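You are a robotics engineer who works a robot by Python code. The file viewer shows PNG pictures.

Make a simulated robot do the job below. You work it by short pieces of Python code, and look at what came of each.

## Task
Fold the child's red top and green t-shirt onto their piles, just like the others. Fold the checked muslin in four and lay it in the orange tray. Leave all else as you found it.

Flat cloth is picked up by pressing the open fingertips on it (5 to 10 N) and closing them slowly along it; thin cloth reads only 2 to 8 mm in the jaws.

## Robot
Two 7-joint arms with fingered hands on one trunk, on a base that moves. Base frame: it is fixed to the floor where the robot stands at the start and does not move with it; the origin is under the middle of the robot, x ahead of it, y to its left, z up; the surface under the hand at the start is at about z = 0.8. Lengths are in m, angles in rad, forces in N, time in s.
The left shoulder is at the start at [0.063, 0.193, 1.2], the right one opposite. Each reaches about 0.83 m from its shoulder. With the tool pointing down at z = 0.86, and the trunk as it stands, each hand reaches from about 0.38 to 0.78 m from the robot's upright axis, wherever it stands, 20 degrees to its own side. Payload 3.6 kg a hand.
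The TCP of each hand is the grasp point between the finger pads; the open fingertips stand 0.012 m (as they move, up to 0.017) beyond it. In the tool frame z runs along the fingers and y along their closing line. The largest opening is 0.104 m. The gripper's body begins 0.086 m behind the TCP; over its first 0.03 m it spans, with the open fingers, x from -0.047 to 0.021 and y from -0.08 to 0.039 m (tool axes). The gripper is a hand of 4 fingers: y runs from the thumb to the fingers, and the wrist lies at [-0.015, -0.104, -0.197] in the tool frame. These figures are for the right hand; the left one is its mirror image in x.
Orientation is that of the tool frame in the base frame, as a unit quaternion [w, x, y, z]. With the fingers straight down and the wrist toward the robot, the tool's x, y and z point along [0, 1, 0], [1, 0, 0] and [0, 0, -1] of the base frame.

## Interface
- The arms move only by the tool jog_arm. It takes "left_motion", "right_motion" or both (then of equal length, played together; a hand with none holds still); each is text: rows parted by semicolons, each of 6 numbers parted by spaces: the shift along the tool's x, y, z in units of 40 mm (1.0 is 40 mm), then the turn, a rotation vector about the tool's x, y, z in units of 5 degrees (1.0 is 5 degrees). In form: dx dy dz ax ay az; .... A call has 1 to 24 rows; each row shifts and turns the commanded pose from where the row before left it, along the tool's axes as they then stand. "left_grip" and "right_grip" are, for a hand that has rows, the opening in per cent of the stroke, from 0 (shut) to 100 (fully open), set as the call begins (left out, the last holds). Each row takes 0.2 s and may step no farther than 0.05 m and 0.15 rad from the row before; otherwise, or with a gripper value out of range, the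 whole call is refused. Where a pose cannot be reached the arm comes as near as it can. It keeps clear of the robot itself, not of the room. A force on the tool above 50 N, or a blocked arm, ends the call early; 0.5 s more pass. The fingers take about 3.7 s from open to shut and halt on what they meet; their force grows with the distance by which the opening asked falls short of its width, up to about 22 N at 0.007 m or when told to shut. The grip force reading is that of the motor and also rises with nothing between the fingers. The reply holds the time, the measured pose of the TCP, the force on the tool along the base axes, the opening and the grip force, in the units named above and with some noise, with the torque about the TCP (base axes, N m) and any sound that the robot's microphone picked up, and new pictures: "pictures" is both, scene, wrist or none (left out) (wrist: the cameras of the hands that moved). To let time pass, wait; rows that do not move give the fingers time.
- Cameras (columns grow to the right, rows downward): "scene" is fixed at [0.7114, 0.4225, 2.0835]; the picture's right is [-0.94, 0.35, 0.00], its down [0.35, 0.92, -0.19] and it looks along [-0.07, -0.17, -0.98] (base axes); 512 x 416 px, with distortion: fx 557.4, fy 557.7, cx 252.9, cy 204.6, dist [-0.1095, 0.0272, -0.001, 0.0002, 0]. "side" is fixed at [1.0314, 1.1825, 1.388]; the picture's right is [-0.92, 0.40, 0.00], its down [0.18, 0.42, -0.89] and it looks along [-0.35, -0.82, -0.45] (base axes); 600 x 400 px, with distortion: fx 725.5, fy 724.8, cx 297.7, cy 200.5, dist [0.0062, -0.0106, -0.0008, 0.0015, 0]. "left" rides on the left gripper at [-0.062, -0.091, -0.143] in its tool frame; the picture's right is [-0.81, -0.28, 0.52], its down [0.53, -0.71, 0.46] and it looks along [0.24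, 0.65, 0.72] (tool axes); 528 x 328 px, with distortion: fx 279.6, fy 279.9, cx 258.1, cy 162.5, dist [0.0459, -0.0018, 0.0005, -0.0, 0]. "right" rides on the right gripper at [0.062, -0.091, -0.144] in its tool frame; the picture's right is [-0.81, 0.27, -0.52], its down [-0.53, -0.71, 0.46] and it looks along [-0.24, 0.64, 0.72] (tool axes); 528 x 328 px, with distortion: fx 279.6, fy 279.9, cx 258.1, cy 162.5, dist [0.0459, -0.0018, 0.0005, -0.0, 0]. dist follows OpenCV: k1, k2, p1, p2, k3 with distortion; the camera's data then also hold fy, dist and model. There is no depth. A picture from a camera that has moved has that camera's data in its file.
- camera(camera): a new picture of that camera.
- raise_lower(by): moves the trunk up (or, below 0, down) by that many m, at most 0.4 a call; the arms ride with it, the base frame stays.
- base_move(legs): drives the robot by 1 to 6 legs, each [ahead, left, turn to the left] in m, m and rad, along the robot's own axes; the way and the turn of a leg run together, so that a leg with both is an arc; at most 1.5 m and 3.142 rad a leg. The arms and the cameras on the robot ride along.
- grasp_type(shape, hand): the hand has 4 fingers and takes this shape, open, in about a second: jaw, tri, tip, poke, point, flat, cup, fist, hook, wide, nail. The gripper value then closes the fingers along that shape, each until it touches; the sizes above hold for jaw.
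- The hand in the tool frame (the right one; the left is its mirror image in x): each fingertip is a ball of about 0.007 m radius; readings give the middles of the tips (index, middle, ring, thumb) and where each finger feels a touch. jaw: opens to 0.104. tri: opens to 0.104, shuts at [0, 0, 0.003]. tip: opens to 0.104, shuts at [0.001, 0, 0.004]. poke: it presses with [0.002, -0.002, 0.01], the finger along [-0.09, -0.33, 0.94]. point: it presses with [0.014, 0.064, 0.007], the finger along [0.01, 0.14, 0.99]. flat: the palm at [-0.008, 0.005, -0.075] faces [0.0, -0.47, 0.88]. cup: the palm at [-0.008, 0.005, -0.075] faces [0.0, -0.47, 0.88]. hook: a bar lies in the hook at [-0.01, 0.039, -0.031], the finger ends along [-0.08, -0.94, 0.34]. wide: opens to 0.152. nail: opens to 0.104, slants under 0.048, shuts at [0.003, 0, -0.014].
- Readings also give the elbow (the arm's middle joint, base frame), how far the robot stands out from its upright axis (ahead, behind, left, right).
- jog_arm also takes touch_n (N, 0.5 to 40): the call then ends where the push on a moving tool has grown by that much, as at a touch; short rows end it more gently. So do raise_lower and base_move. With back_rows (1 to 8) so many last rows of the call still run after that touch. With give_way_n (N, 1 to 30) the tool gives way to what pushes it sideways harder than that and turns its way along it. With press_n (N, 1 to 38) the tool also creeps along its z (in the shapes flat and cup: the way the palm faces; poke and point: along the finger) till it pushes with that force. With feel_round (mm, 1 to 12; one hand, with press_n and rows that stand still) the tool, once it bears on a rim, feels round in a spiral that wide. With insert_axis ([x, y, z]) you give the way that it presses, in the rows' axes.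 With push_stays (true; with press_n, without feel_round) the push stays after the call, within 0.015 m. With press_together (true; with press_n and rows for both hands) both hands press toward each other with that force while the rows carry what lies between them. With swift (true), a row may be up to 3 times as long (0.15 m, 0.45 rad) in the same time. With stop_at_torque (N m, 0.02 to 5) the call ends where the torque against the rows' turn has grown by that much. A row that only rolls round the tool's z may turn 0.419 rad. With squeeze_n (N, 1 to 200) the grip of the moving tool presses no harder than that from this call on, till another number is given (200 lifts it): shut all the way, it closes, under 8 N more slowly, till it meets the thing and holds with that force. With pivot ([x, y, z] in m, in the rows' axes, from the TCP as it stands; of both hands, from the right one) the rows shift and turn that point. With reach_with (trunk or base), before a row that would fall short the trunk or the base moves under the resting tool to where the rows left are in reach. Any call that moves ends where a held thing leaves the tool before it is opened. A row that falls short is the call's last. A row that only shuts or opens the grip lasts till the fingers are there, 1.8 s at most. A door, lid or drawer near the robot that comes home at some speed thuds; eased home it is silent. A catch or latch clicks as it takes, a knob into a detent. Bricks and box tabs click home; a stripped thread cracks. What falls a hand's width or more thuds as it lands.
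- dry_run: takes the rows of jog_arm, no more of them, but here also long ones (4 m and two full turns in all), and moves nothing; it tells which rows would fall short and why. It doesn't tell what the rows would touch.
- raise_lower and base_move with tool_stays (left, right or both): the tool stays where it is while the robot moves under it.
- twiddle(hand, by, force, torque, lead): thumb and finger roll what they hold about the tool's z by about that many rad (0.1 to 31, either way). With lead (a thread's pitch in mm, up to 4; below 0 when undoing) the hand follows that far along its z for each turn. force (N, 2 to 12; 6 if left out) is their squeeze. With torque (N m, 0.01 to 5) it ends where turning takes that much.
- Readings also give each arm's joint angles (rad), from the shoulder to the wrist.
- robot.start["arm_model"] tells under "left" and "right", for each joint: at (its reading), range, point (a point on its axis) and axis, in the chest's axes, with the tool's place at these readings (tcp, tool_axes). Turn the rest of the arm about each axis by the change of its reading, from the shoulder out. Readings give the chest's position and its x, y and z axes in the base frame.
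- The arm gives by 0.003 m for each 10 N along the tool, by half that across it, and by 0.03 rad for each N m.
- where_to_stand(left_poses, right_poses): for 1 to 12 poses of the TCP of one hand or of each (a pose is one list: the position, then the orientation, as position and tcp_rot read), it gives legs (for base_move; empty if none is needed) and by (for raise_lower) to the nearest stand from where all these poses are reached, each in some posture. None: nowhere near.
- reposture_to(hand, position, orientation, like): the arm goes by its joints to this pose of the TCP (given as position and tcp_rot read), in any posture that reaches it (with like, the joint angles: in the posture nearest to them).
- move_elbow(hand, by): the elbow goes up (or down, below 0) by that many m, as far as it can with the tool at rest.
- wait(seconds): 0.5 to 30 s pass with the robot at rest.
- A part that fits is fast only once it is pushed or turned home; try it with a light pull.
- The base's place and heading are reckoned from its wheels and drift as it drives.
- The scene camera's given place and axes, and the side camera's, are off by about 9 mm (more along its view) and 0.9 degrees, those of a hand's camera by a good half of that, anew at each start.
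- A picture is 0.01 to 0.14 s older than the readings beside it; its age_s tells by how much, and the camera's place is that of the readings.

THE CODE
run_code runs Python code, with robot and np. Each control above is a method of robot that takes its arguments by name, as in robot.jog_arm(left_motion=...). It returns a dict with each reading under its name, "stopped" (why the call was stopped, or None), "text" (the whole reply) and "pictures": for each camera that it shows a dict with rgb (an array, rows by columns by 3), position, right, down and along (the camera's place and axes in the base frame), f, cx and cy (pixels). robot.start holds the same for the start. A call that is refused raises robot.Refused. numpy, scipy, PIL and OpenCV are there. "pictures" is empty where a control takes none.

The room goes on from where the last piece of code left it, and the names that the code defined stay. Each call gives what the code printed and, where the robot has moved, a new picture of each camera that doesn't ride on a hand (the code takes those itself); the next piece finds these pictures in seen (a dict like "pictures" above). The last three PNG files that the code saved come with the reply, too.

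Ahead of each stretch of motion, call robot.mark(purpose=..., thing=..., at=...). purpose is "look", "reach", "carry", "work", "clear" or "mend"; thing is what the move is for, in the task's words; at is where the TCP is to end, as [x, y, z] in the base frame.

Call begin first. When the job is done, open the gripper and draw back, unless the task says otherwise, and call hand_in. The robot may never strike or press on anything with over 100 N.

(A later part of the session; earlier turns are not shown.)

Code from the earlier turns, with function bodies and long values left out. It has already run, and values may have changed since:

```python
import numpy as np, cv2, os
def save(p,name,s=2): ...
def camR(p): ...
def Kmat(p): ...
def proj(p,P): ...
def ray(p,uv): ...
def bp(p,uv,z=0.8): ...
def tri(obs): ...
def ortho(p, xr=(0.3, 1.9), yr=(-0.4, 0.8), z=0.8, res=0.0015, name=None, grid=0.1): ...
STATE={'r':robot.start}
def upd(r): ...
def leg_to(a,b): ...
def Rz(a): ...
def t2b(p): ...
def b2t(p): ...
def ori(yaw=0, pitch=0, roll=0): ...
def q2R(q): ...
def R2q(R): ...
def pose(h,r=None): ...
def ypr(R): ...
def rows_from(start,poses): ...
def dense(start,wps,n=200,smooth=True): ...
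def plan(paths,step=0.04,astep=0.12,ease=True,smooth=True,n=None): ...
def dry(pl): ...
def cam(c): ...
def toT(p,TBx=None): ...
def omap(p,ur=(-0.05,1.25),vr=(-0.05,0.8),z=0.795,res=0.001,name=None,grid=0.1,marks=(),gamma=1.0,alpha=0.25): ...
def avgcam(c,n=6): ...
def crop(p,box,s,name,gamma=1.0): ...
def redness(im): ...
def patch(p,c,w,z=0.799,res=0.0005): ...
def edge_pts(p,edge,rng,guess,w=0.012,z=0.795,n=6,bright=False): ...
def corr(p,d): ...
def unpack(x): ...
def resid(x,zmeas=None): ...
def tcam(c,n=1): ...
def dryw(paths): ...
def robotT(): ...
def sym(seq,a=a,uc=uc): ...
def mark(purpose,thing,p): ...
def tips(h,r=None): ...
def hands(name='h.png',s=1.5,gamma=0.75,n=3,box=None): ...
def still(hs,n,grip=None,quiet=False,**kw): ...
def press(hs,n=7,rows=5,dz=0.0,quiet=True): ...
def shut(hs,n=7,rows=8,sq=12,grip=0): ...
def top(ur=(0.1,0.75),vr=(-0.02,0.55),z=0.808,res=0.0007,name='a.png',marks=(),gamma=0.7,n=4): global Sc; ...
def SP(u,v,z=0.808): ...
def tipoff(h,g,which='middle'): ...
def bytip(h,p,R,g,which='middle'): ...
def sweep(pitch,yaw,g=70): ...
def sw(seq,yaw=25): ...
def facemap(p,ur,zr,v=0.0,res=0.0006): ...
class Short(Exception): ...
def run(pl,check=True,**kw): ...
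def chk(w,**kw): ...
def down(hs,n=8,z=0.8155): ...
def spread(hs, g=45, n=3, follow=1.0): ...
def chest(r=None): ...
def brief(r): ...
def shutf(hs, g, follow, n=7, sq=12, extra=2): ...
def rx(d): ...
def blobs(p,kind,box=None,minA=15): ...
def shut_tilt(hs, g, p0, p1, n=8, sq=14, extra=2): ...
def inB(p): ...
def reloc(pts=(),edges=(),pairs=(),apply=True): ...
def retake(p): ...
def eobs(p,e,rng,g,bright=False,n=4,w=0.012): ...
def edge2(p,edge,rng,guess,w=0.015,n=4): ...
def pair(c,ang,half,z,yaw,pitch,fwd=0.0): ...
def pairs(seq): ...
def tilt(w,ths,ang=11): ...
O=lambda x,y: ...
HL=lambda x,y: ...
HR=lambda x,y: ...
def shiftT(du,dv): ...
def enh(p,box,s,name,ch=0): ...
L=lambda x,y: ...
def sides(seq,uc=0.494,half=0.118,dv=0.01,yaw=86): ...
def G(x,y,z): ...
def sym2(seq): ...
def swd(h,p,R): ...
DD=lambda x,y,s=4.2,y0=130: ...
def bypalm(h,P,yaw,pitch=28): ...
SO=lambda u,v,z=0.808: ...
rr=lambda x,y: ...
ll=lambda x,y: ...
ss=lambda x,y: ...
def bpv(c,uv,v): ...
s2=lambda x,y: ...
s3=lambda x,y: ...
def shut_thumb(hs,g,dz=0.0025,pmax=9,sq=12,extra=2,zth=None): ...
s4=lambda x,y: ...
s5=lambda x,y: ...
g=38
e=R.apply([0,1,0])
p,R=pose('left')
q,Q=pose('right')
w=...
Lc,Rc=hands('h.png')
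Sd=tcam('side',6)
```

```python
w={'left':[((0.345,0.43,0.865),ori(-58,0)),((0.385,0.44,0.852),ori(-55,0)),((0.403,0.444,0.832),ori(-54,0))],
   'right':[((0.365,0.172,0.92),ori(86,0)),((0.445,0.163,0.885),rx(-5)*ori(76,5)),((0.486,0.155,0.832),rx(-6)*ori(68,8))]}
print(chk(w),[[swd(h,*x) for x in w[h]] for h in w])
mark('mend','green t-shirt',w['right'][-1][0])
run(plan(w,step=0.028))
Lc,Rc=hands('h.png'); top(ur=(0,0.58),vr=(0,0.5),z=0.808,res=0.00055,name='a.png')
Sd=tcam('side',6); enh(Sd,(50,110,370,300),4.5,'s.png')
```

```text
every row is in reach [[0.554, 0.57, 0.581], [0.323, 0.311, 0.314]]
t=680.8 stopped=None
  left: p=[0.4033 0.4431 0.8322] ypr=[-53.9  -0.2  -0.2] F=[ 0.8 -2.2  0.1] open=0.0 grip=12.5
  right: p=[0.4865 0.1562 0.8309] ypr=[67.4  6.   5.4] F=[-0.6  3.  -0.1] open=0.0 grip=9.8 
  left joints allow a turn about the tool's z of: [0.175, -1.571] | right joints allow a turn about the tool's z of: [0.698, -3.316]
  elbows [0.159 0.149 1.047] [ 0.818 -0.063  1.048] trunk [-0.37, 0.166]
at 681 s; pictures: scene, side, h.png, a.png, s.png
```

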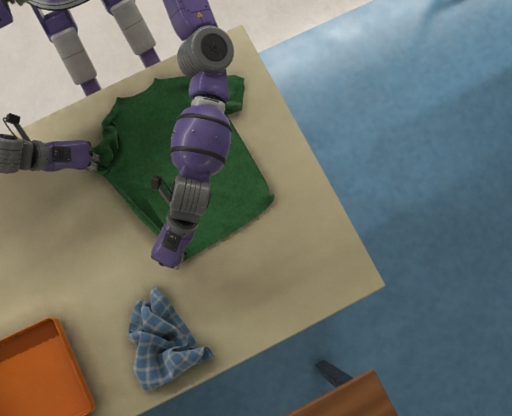

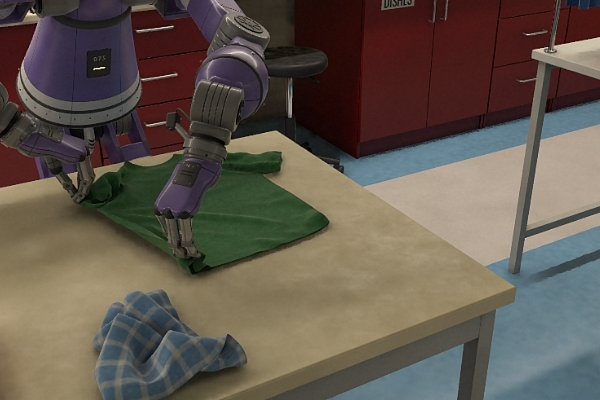

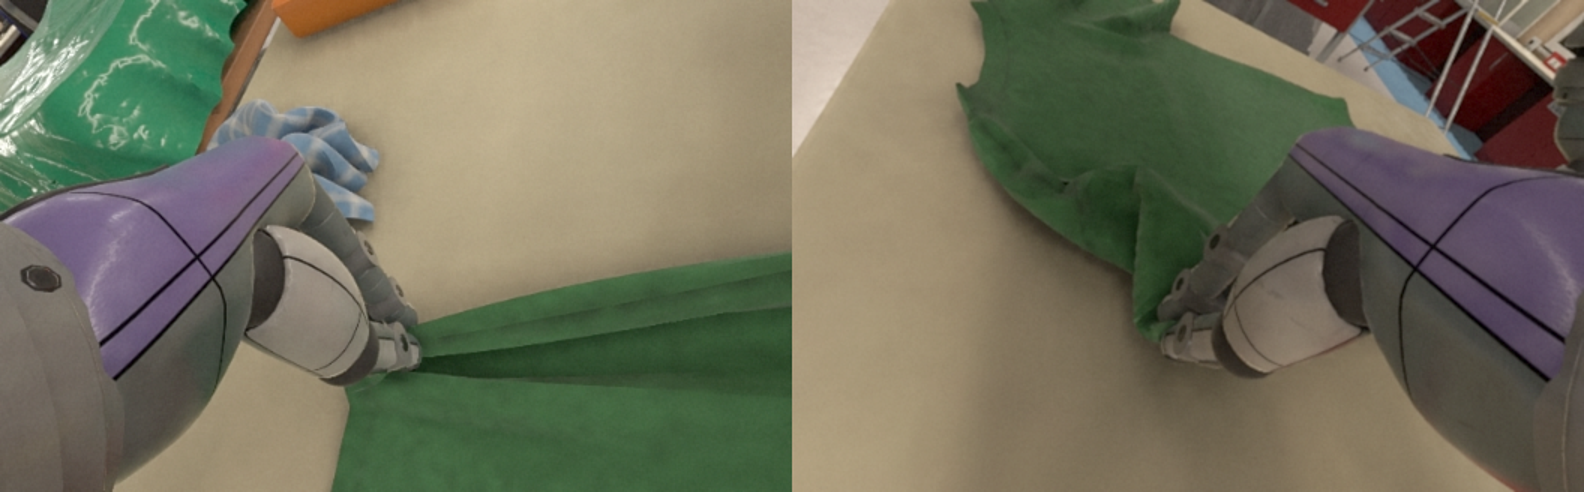

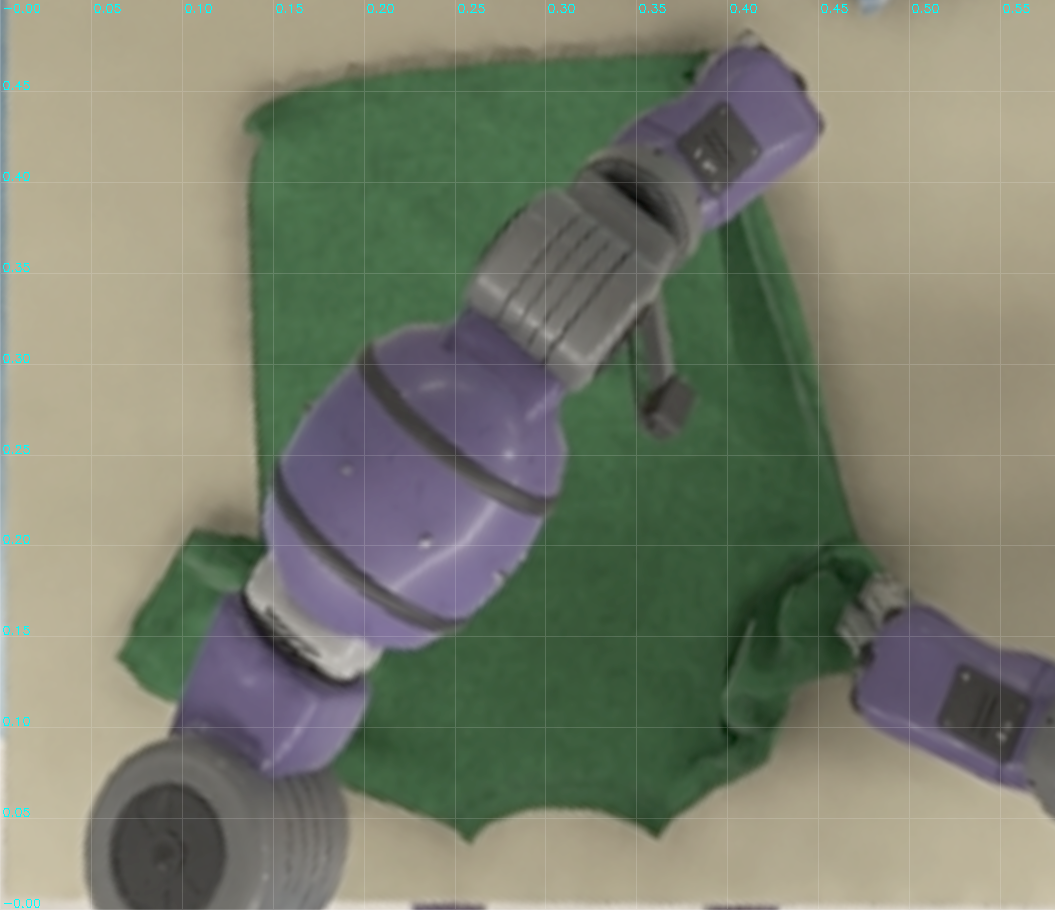

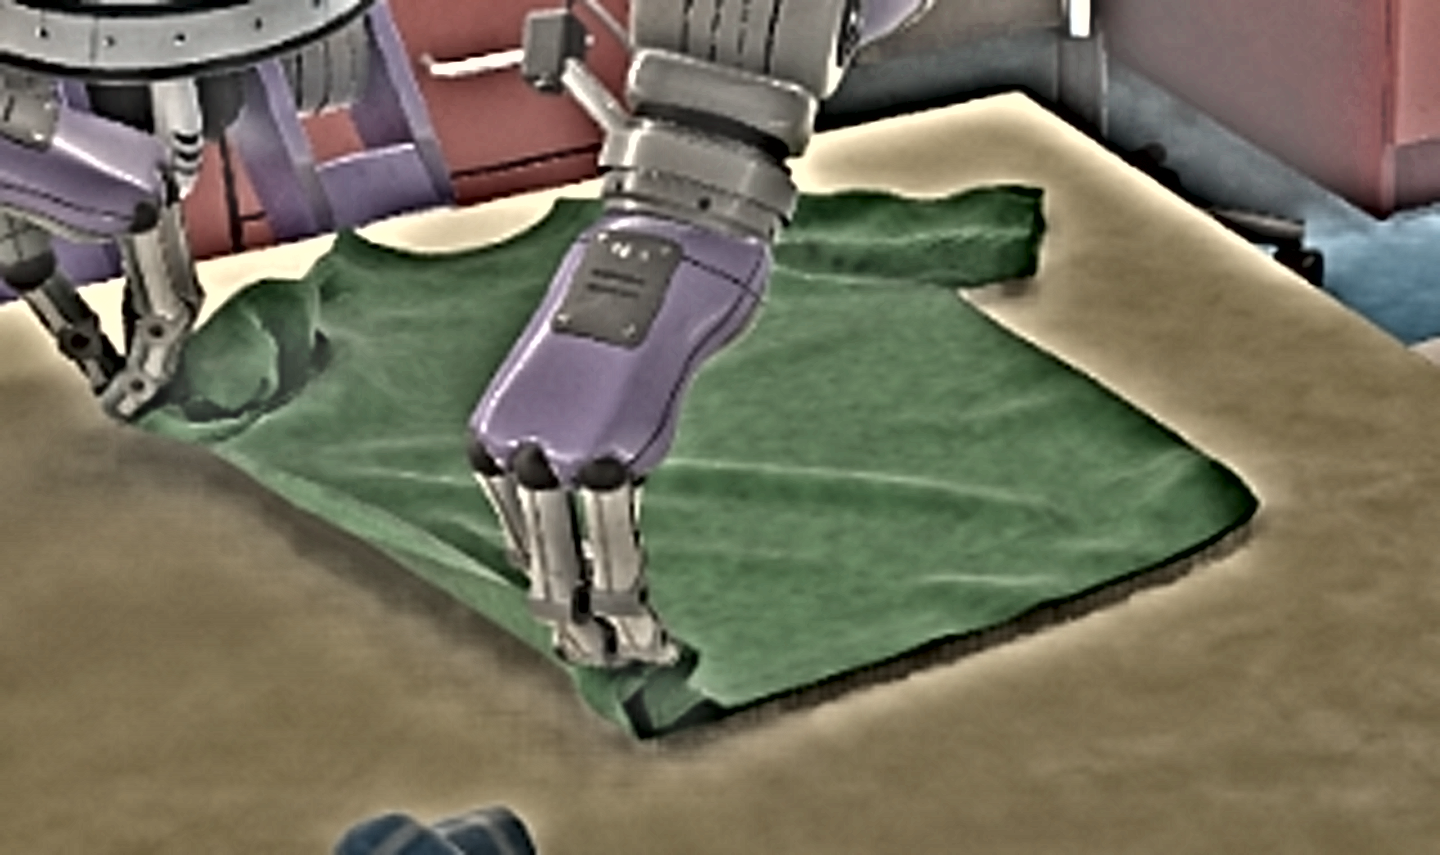

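```python
p,R=pose('right')
run(plan({'right':[((0.494,0.163,0.829),R)]},n=6,ease=False),grip={'right':38},quiet=True)
w={'right':[((0.503,0.158,0.855),R),((0.515,0.15,0.885),rx(-6)*ori(75,6))]}
run(plan(w,step=0.025))
Lc,Rc=hands('h.png',n=6); top(ur=(0.25,0.6),vr=(0,0.3),z=0.812,res=0.00035,name='a.png',n=8)
Sd=tcam('side',8); enh(Sd,(55,150,155,230),12,'s.png')
```

```text
t=683.7 stopped=None
  left: p=[0.4031 0.4432 0.8316] ypr=[-53.9  -0.2  -0.2] F=[ 0.4 -0.2  0.3] open=0.0 grip=11.6
  right: p=[0.5143 0.1502 0.8851] ypr=[74.6  4.4  6.1] F=[ 0.3  0.8 -0.2] open=0.0389 grip=0.1 
  right joints allow a turn about the tool's z of: [0.698, -3.142]
  elbows [0.159 0.149 1.046] [ 0.826 -0.067  1.077] trunk [-0.37, 0.166]
at 684 s; pictures: scene, side, h.png, a.png, s.png
```

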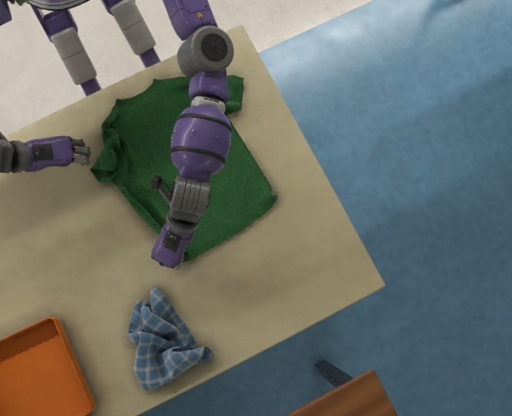

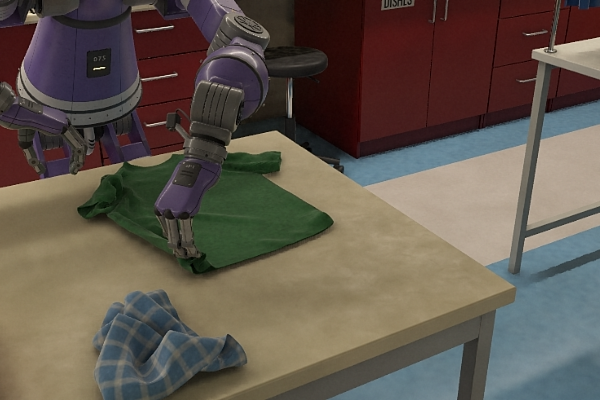

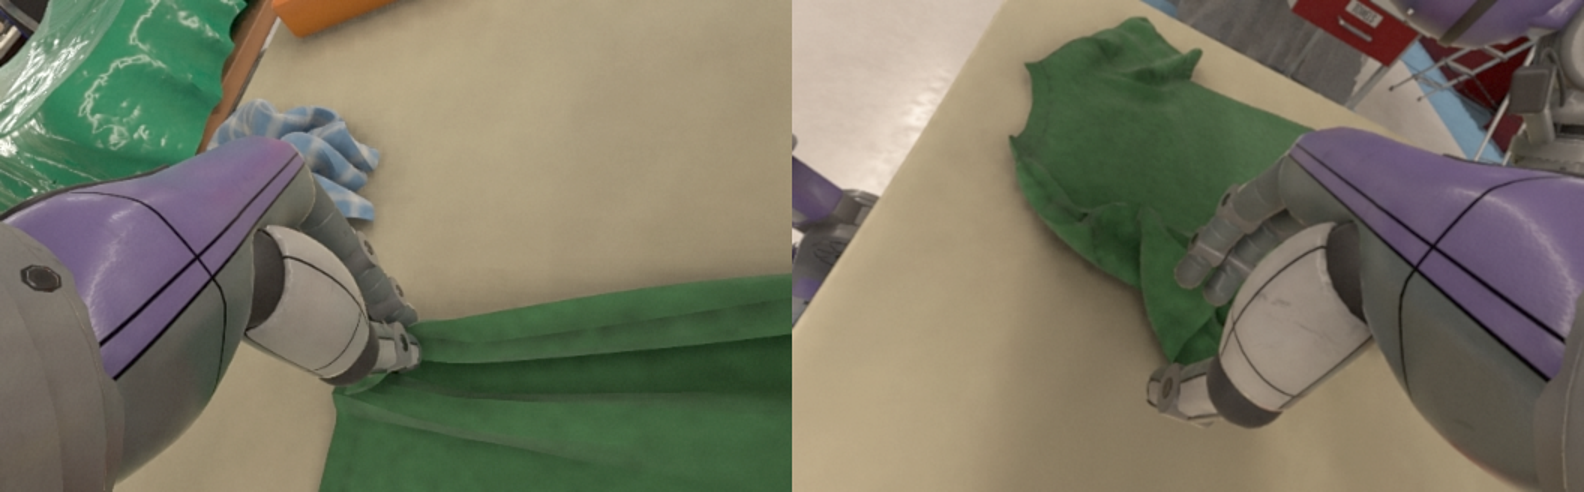

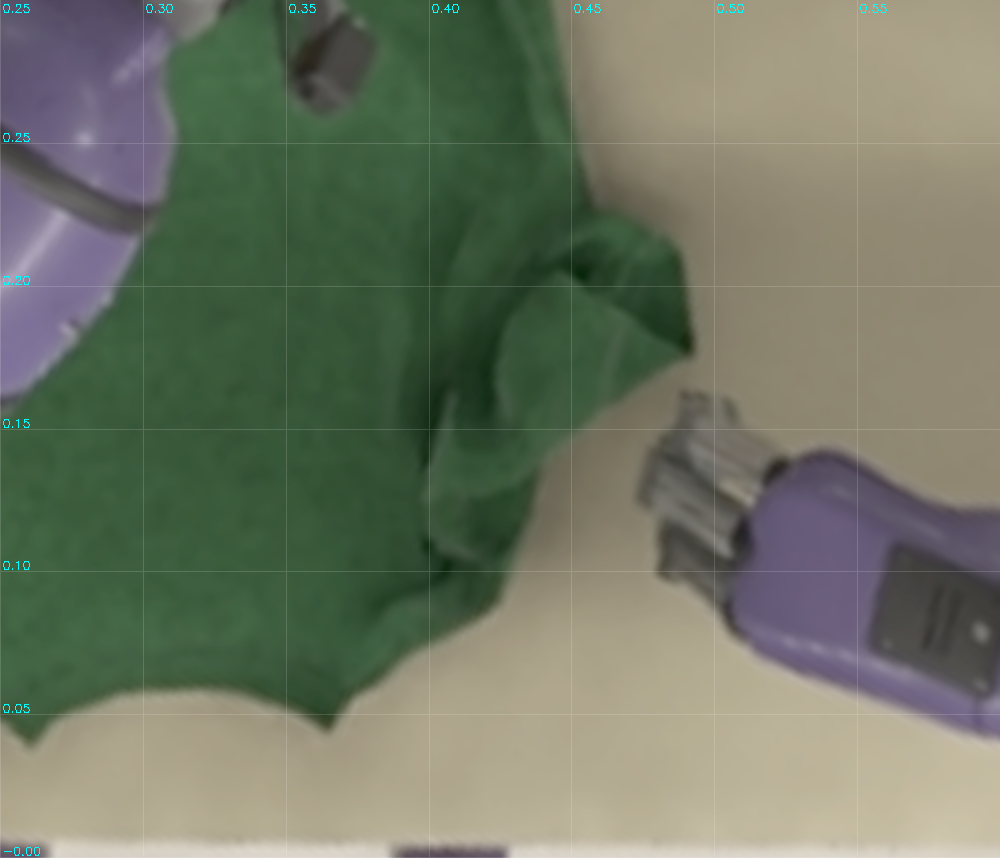

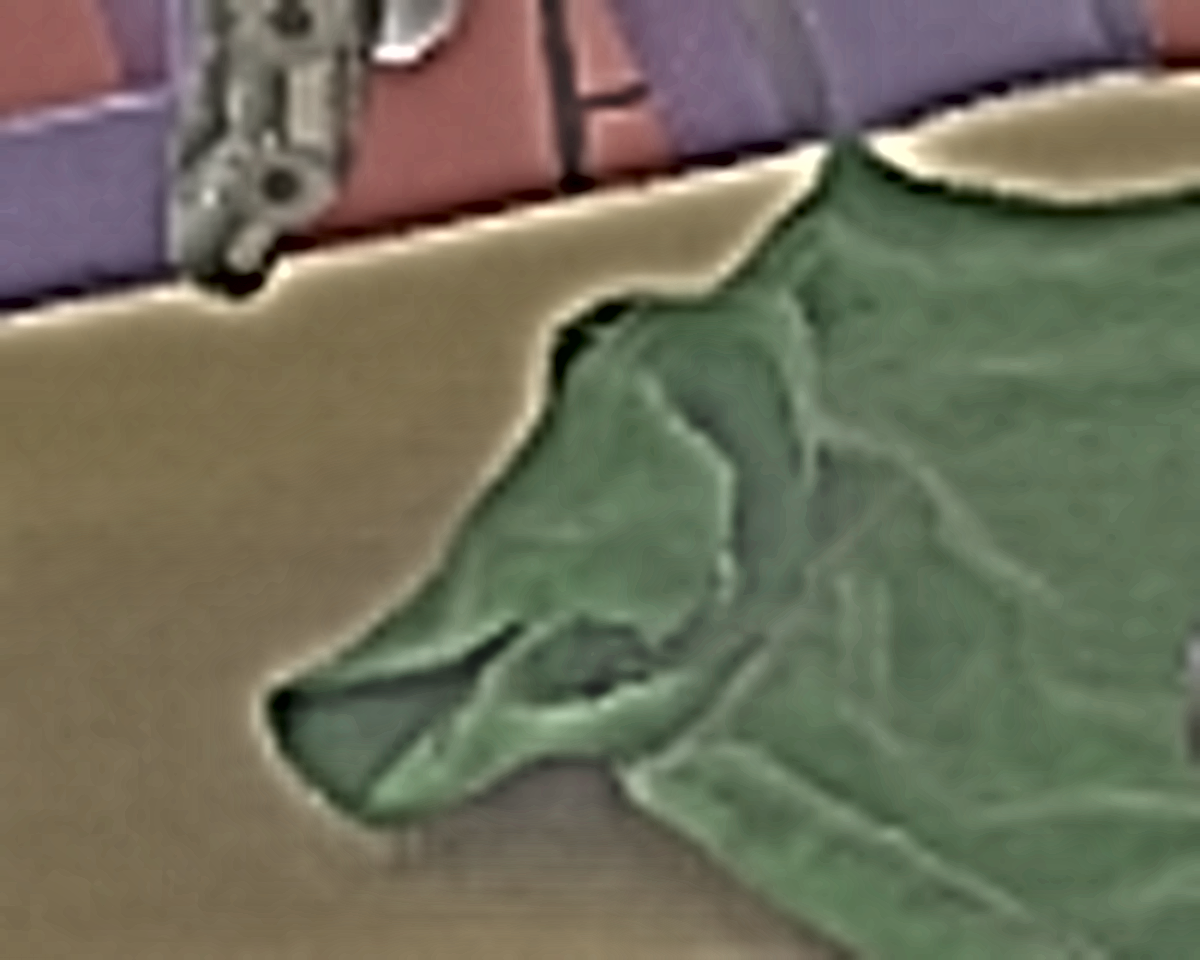

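```python
for nm,o in dict(topc=[SO(0.443,0.205,0.812),s4(655,642)],e1=[SO(0.425,0.19,0.812),s4(725,590)],e2=[SO(0.425,0.155,0.812),s4(728,480)],fold=[SO(0.492,0.178,0.812),s4(268,700),HR(1170,362)],bot=[SO(0.487,0.214,0.812),s4(370,815)],
   und=[SO(0.457,0.228,0.812),s4(620,770)],sh=[SO(0.408,0.16,0.812),s4(812,470)],cm=[SO(0.465,0.192,0.812),s4(520,628)]).items():
    X,e=tri(o); print(nm,np.round(X,4),np.round(e,4))
enh(Rc,(130,70,310,260),6,'r.png')
```

```text
topc [0.4428 0.2067 0.8176] [0.0005 0.0005]
e1 [0.4263 0.1902 0.8145] [0.0017 0.0017]
e2 [0.421  0.1592 0.819 ] [0.0035 0.0035]
fold [0.4942 0.177  0.8072] [0.0017 0.0012 0.0027]
bot [0.4883 0.2111 0.8033] [0. 0.]
und [0.4566 0.2276 0.8098] [0.0007 0.0007]
sh [0.4066 0.1628 0.8183] [0.001 0.001]
cm [0.462  0.1958 0.8203] [0.0021 0.0021]
at 684 s; pictures: r.png
```

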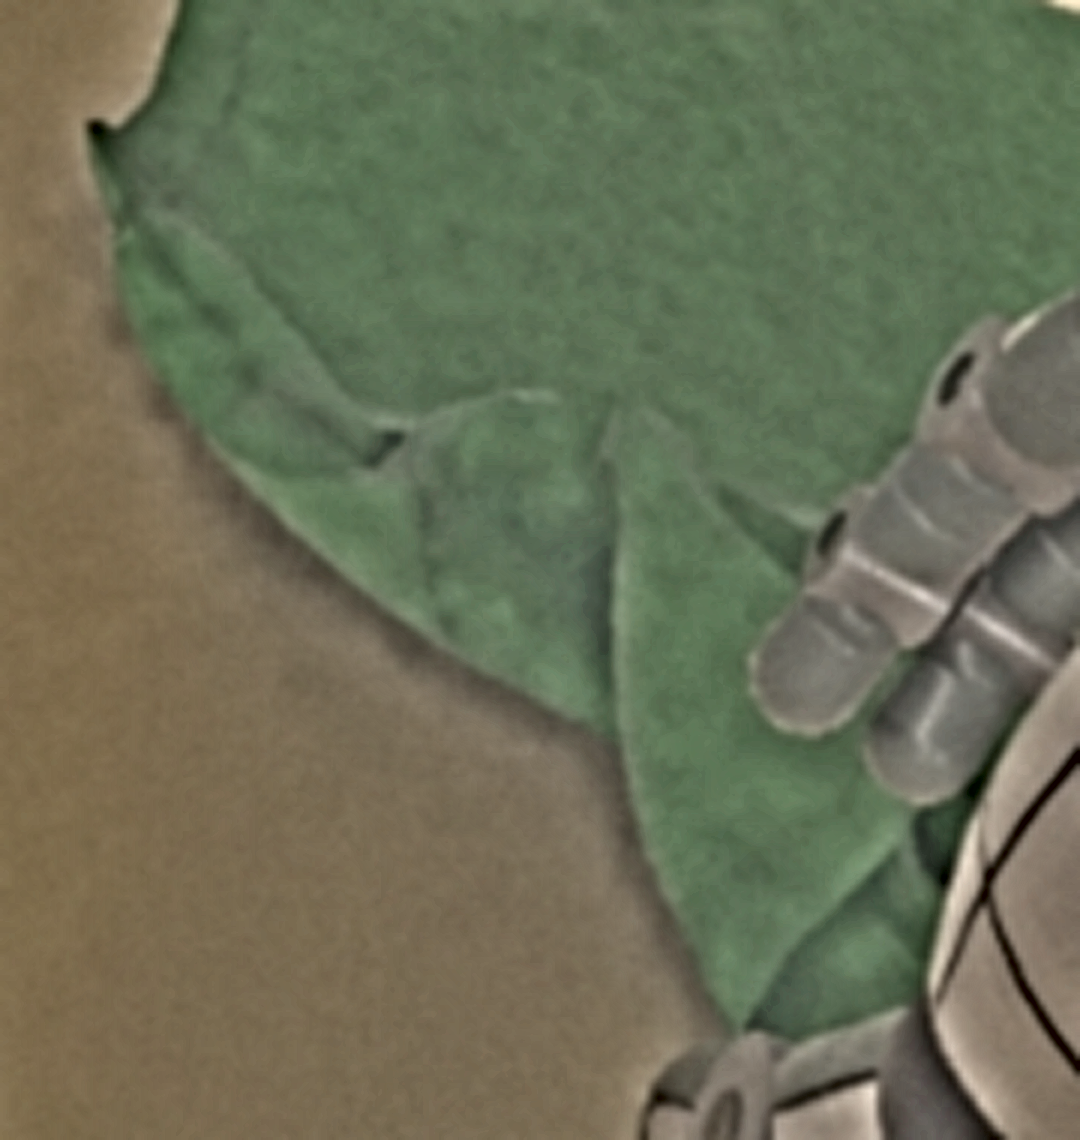

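```python
g=34; R=ori(58,4); p,_=bytip('right',(0.457,0.172,0.8135),R,g,'thumb')
w={'right':[((p[0]+0.02,p[1]-0.008,0.865),ori(63,4)),(p+np.array([0,0,0.025]),R),(p,R)]}
print(chk(w),p)
mark('mend','green t-shirt',p)
run(plan(w,step=0.025),grip={'right':g},hold=1,quiet=True); print(np.round(tips('right'),4),STATE['r']['right_contact_force'])
shut_thumb(['right'],g,dz=0.0025,pmax=8,zth=0.8135,extra=3)
p,R=pose('right')
run(plan({'right':[(p+np.array([0.003,-0.003,0.018]),R),(p+np.array([0.016,-0.016,0.036]),rx(-4)*R)]},step=0.018))
Lc,Rc=hands('h.png'); Sd=tcam('side',8); enh(Sd,(45,140,155,230),11,'s.png')
```

```text
every row is in reach [0.4359 0.1852 0.8182]
[[0.4122 0.1946 0.8156]
 [0.4209 0.2087 0.8152]
 [0.4305 0.223  0.8201]
 [0.4585 0.1726 0.8128]] [0.0, 1.0, 0.2]
shut right p [0.4517 0.1762 0.818 ] [57.9  8.   0.1] open 0.0 grip 11.6 F [0.0, 0.9, 0.2] None
t=688.6 stopped=None
  left: p=[0.4034 0.443  0.8316] ypr=[-53.9  -0.2  -0.2] F=[ 0.7 -1.7  0.4] open=0.0 grip=12.2
  right: p=[0.4677 0.1604 0.8541] ypr=[57.5  6.1  3.2] F=[-0.5  2.5 -0.2] open=0.0 grip=12.2 
  right joints allow a turn about the tool's z of: [0.349, -3.665]
  elbows [0.158 0.149 1.046] [ 0.818 -0.06   1.048] trunk [-0.37, 0.166]
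at 689 s; pictures: scene, side, h.png, s.png
```

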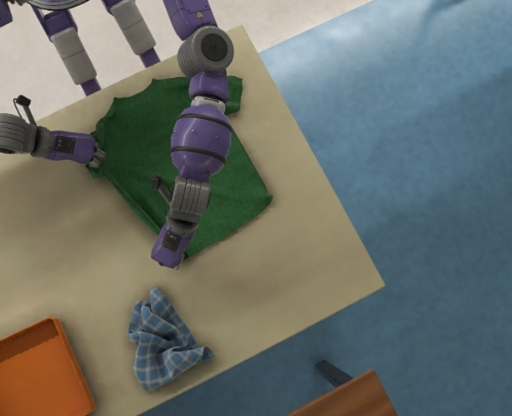

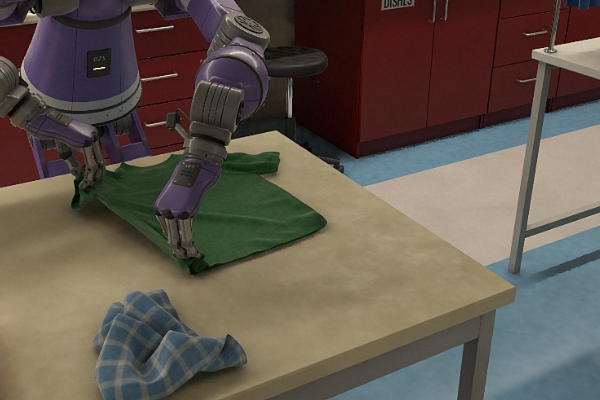

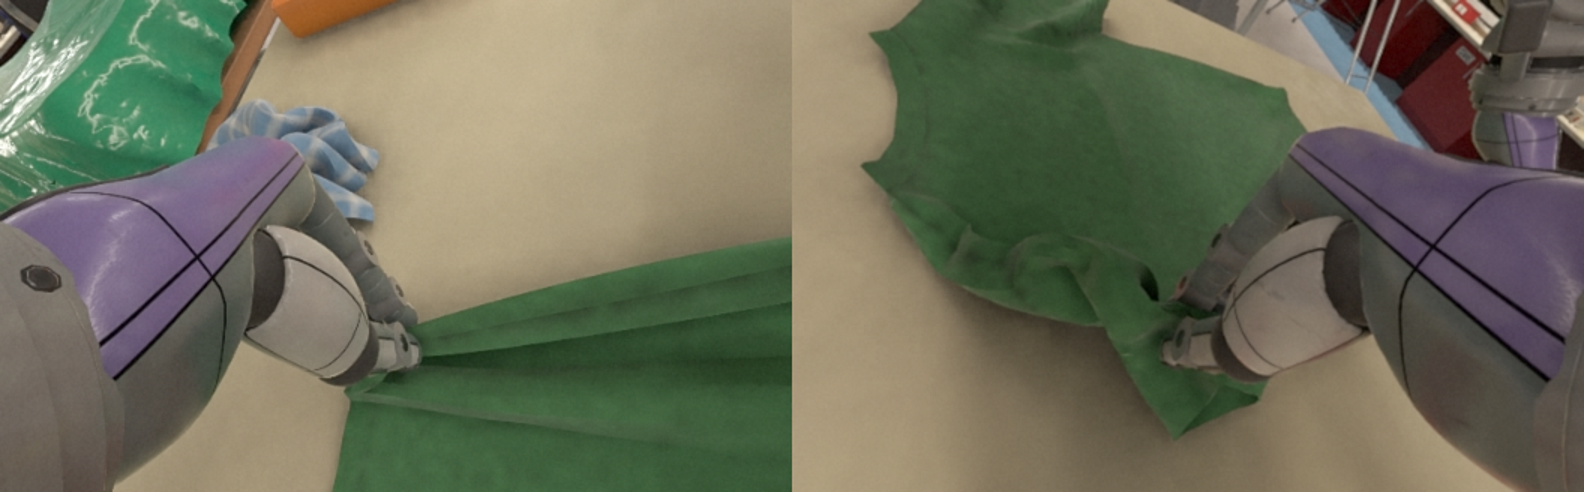

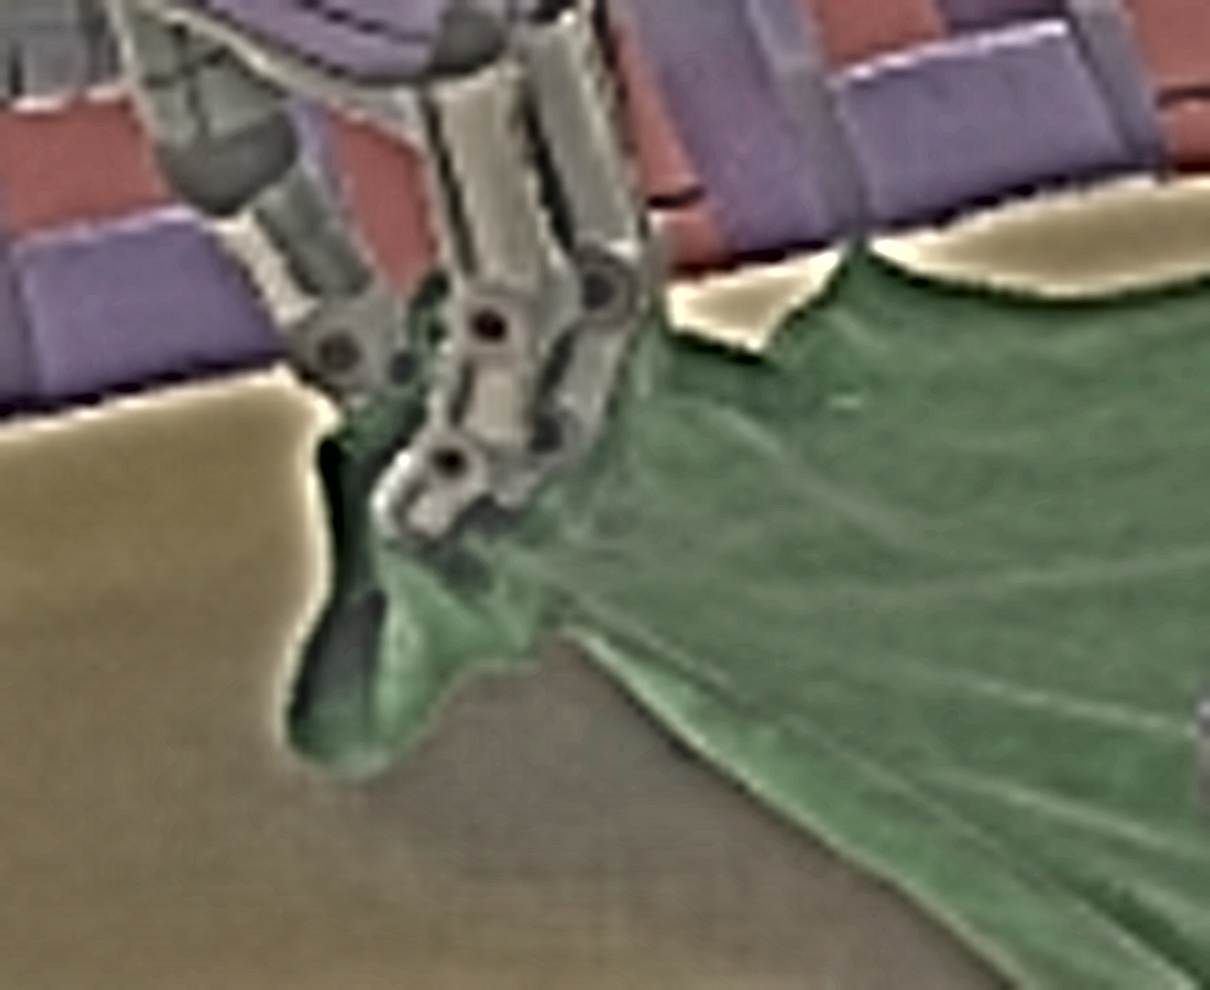

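```python
p,R=pose('right')
run(plan({'right':[(p+np.array([0.004,-0.022,0.004]),R)]},n=6,ease=False),grip={'right':0},squeeze_n=2,hold=1)
Lc,Rc=hands('h.png'); Sd=tcam('side',8); enh(Sd,(45,140,155,230),11,'s.png')
```

```text
t=690.5 stopped=None
  left: p=[0.4037 0.4426 0.8316] ypr=[-53.9  -0.2  -0.3] F=[ 1.2 -3.9  0.5] open=0.0 grip=12.1
  right: p=[0.4714 0.139  0.8578] ypr=[57.4  6.2  3.1] F=[-0.9  4.8 -0.3] open=0.0 grip=1.9 
  right joints allow a turn about the tool's z of: [0.175, -3.665]
  elbows [0.158 0.149 1.046] [ 0.826 -0.073  1.067] trunk [-0.37, 0.166]
at 691 s; pictures: scene, side, h.png, s.png
```

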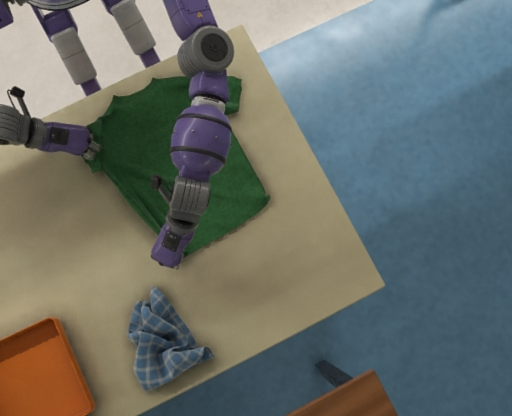

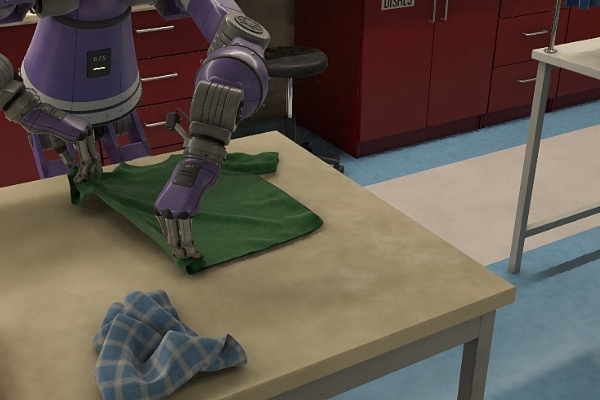

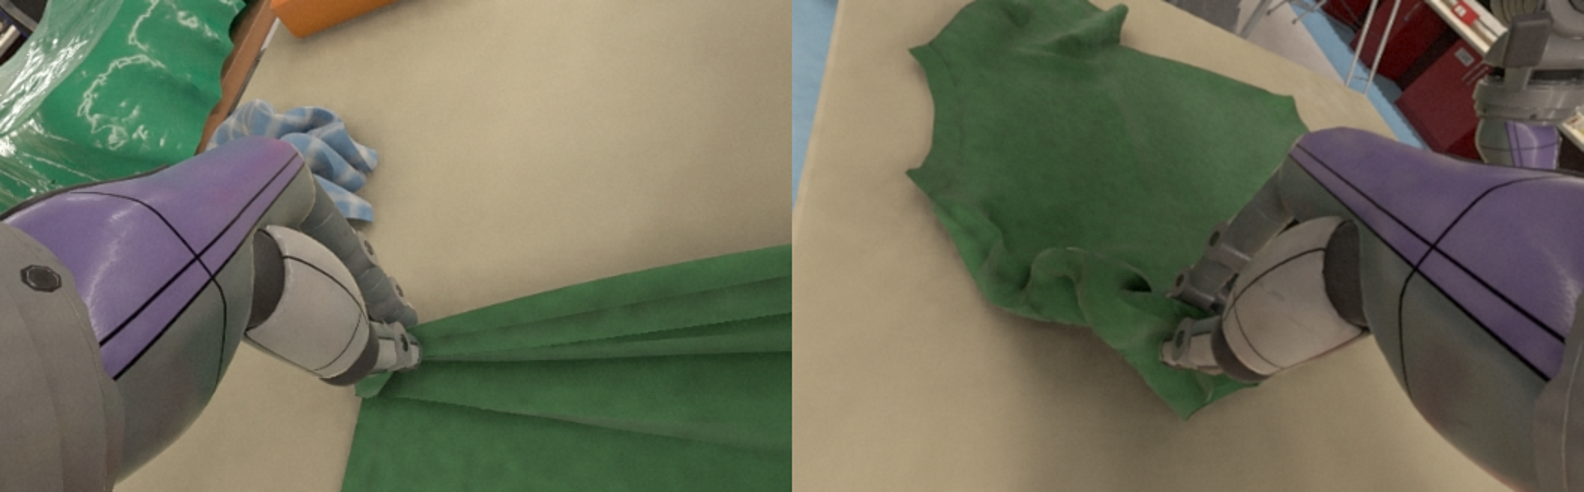

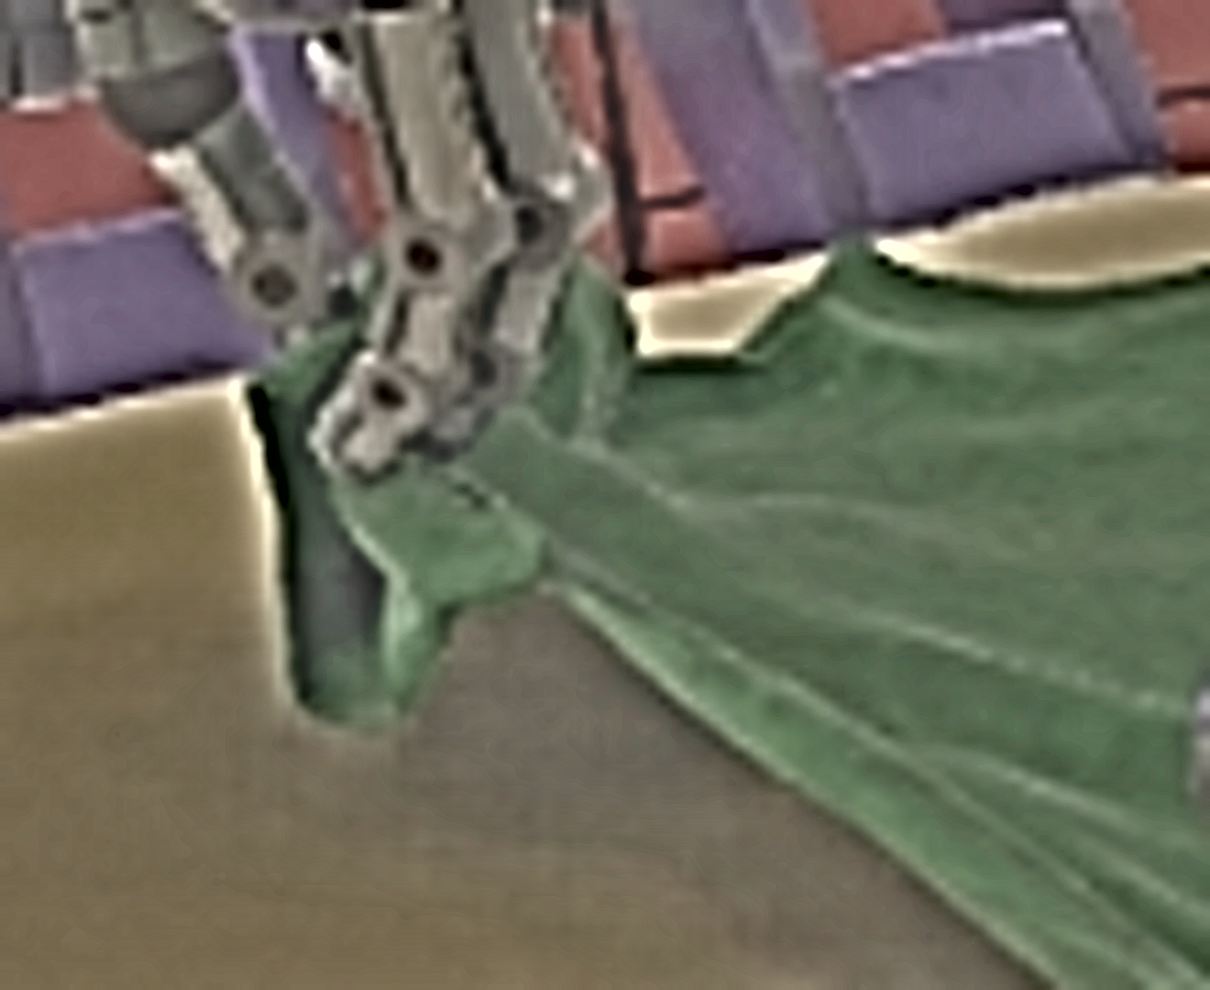

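```python
still(['right'],3,grip=12,squeeze_n=12)
Lc,Rc=hands('h.png'); Sd=tcam('side',8); enh(Sd,(45,140,155,230),11,'s.png')
```

```text
t=691.9 stopped=None
  left: p=[0.4032 0.4433 0.8317] ypr=[-53.9  -0.2  -0.2] F=[ 0.4 -0.1  0.2] open=0.0 grip=11.9
  right: p=[0.4713 0.138  0.8577] ypr=[57.4  6.   3.3] F=[ 0.   1.  -0.1] open=0.0132 grip=0.0 
  right joints allow a turn about the tool's z of: [0.175, -3.665]
  elbows [0.158 0.149 1.046] [ 0.826 -0.073  1.067] trunk [-0.37, 0.166]
at 692 s; pictures: scene, side, h.png, s.png
```

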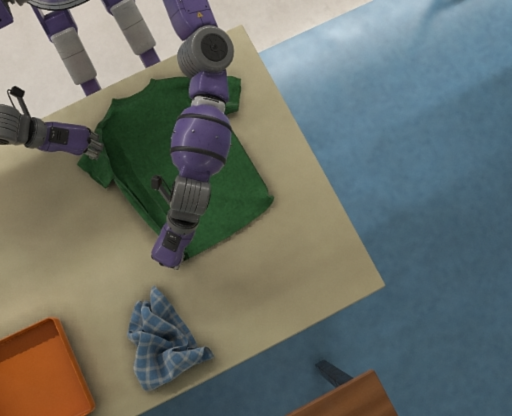

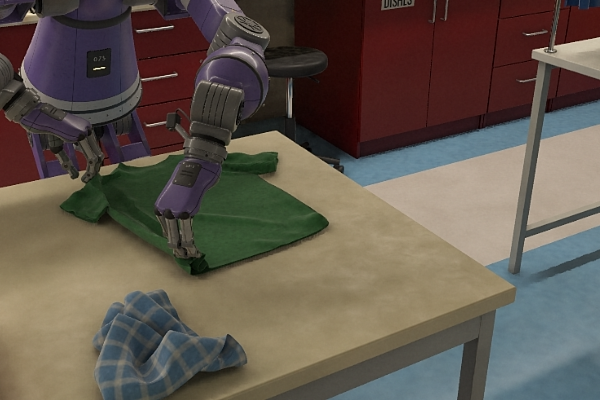

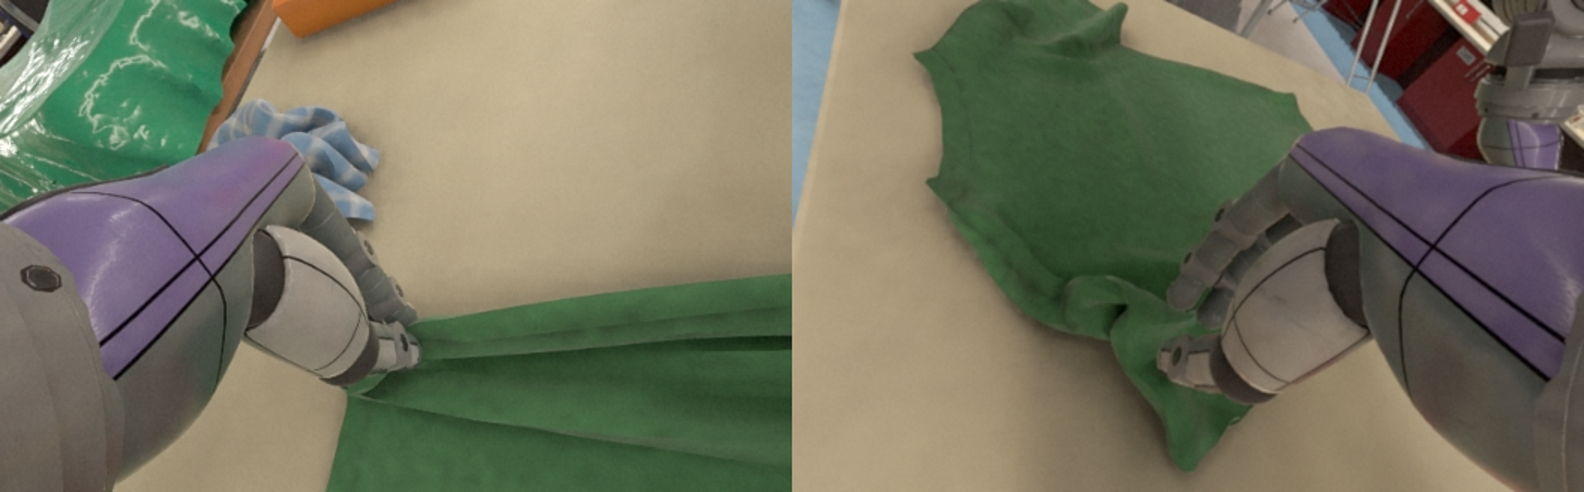

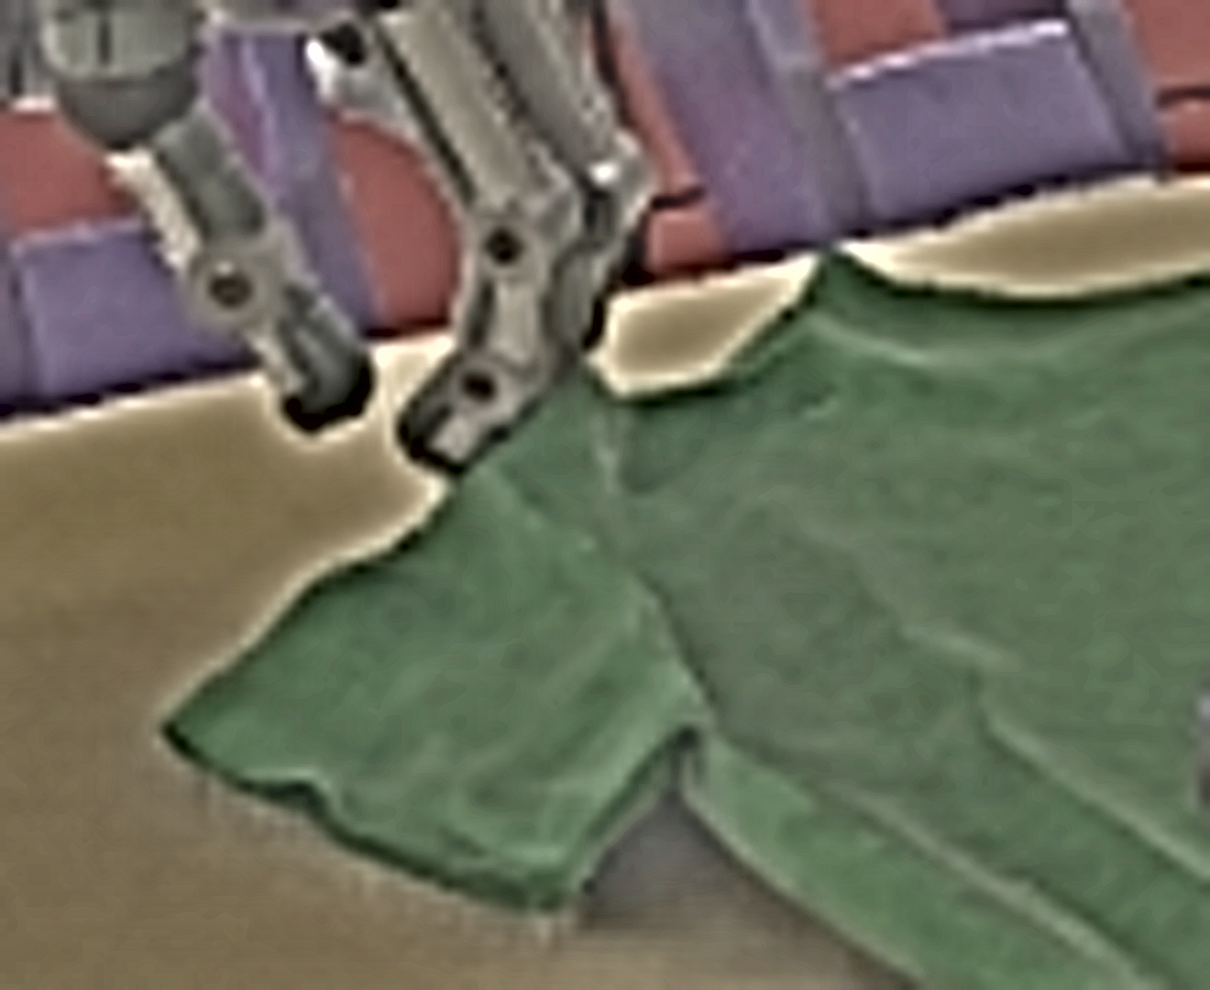

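```python
w={'right':[((0.505,0.16,0.872),ori(80,5)),((0.548,0.212,0.872),ori(106,4))]}
print(chk(w),[swd('right',*x) for x in w['right']])
mark('reach','green t-shirt',(0.50,0.20,0.815))
run(plan(w,step=0.03),grip={'right':34},quiet=True)
Lc,Rc=hands('h.png'); top(ur=(0,0.6),vr=(0,0.5),z=0.808,res=0.00055,name='a.png',n=8)
```

```text
every row is in reach [0.318, 0.424]
at 694 s; pictures: scene, side, h.png, a.png
```

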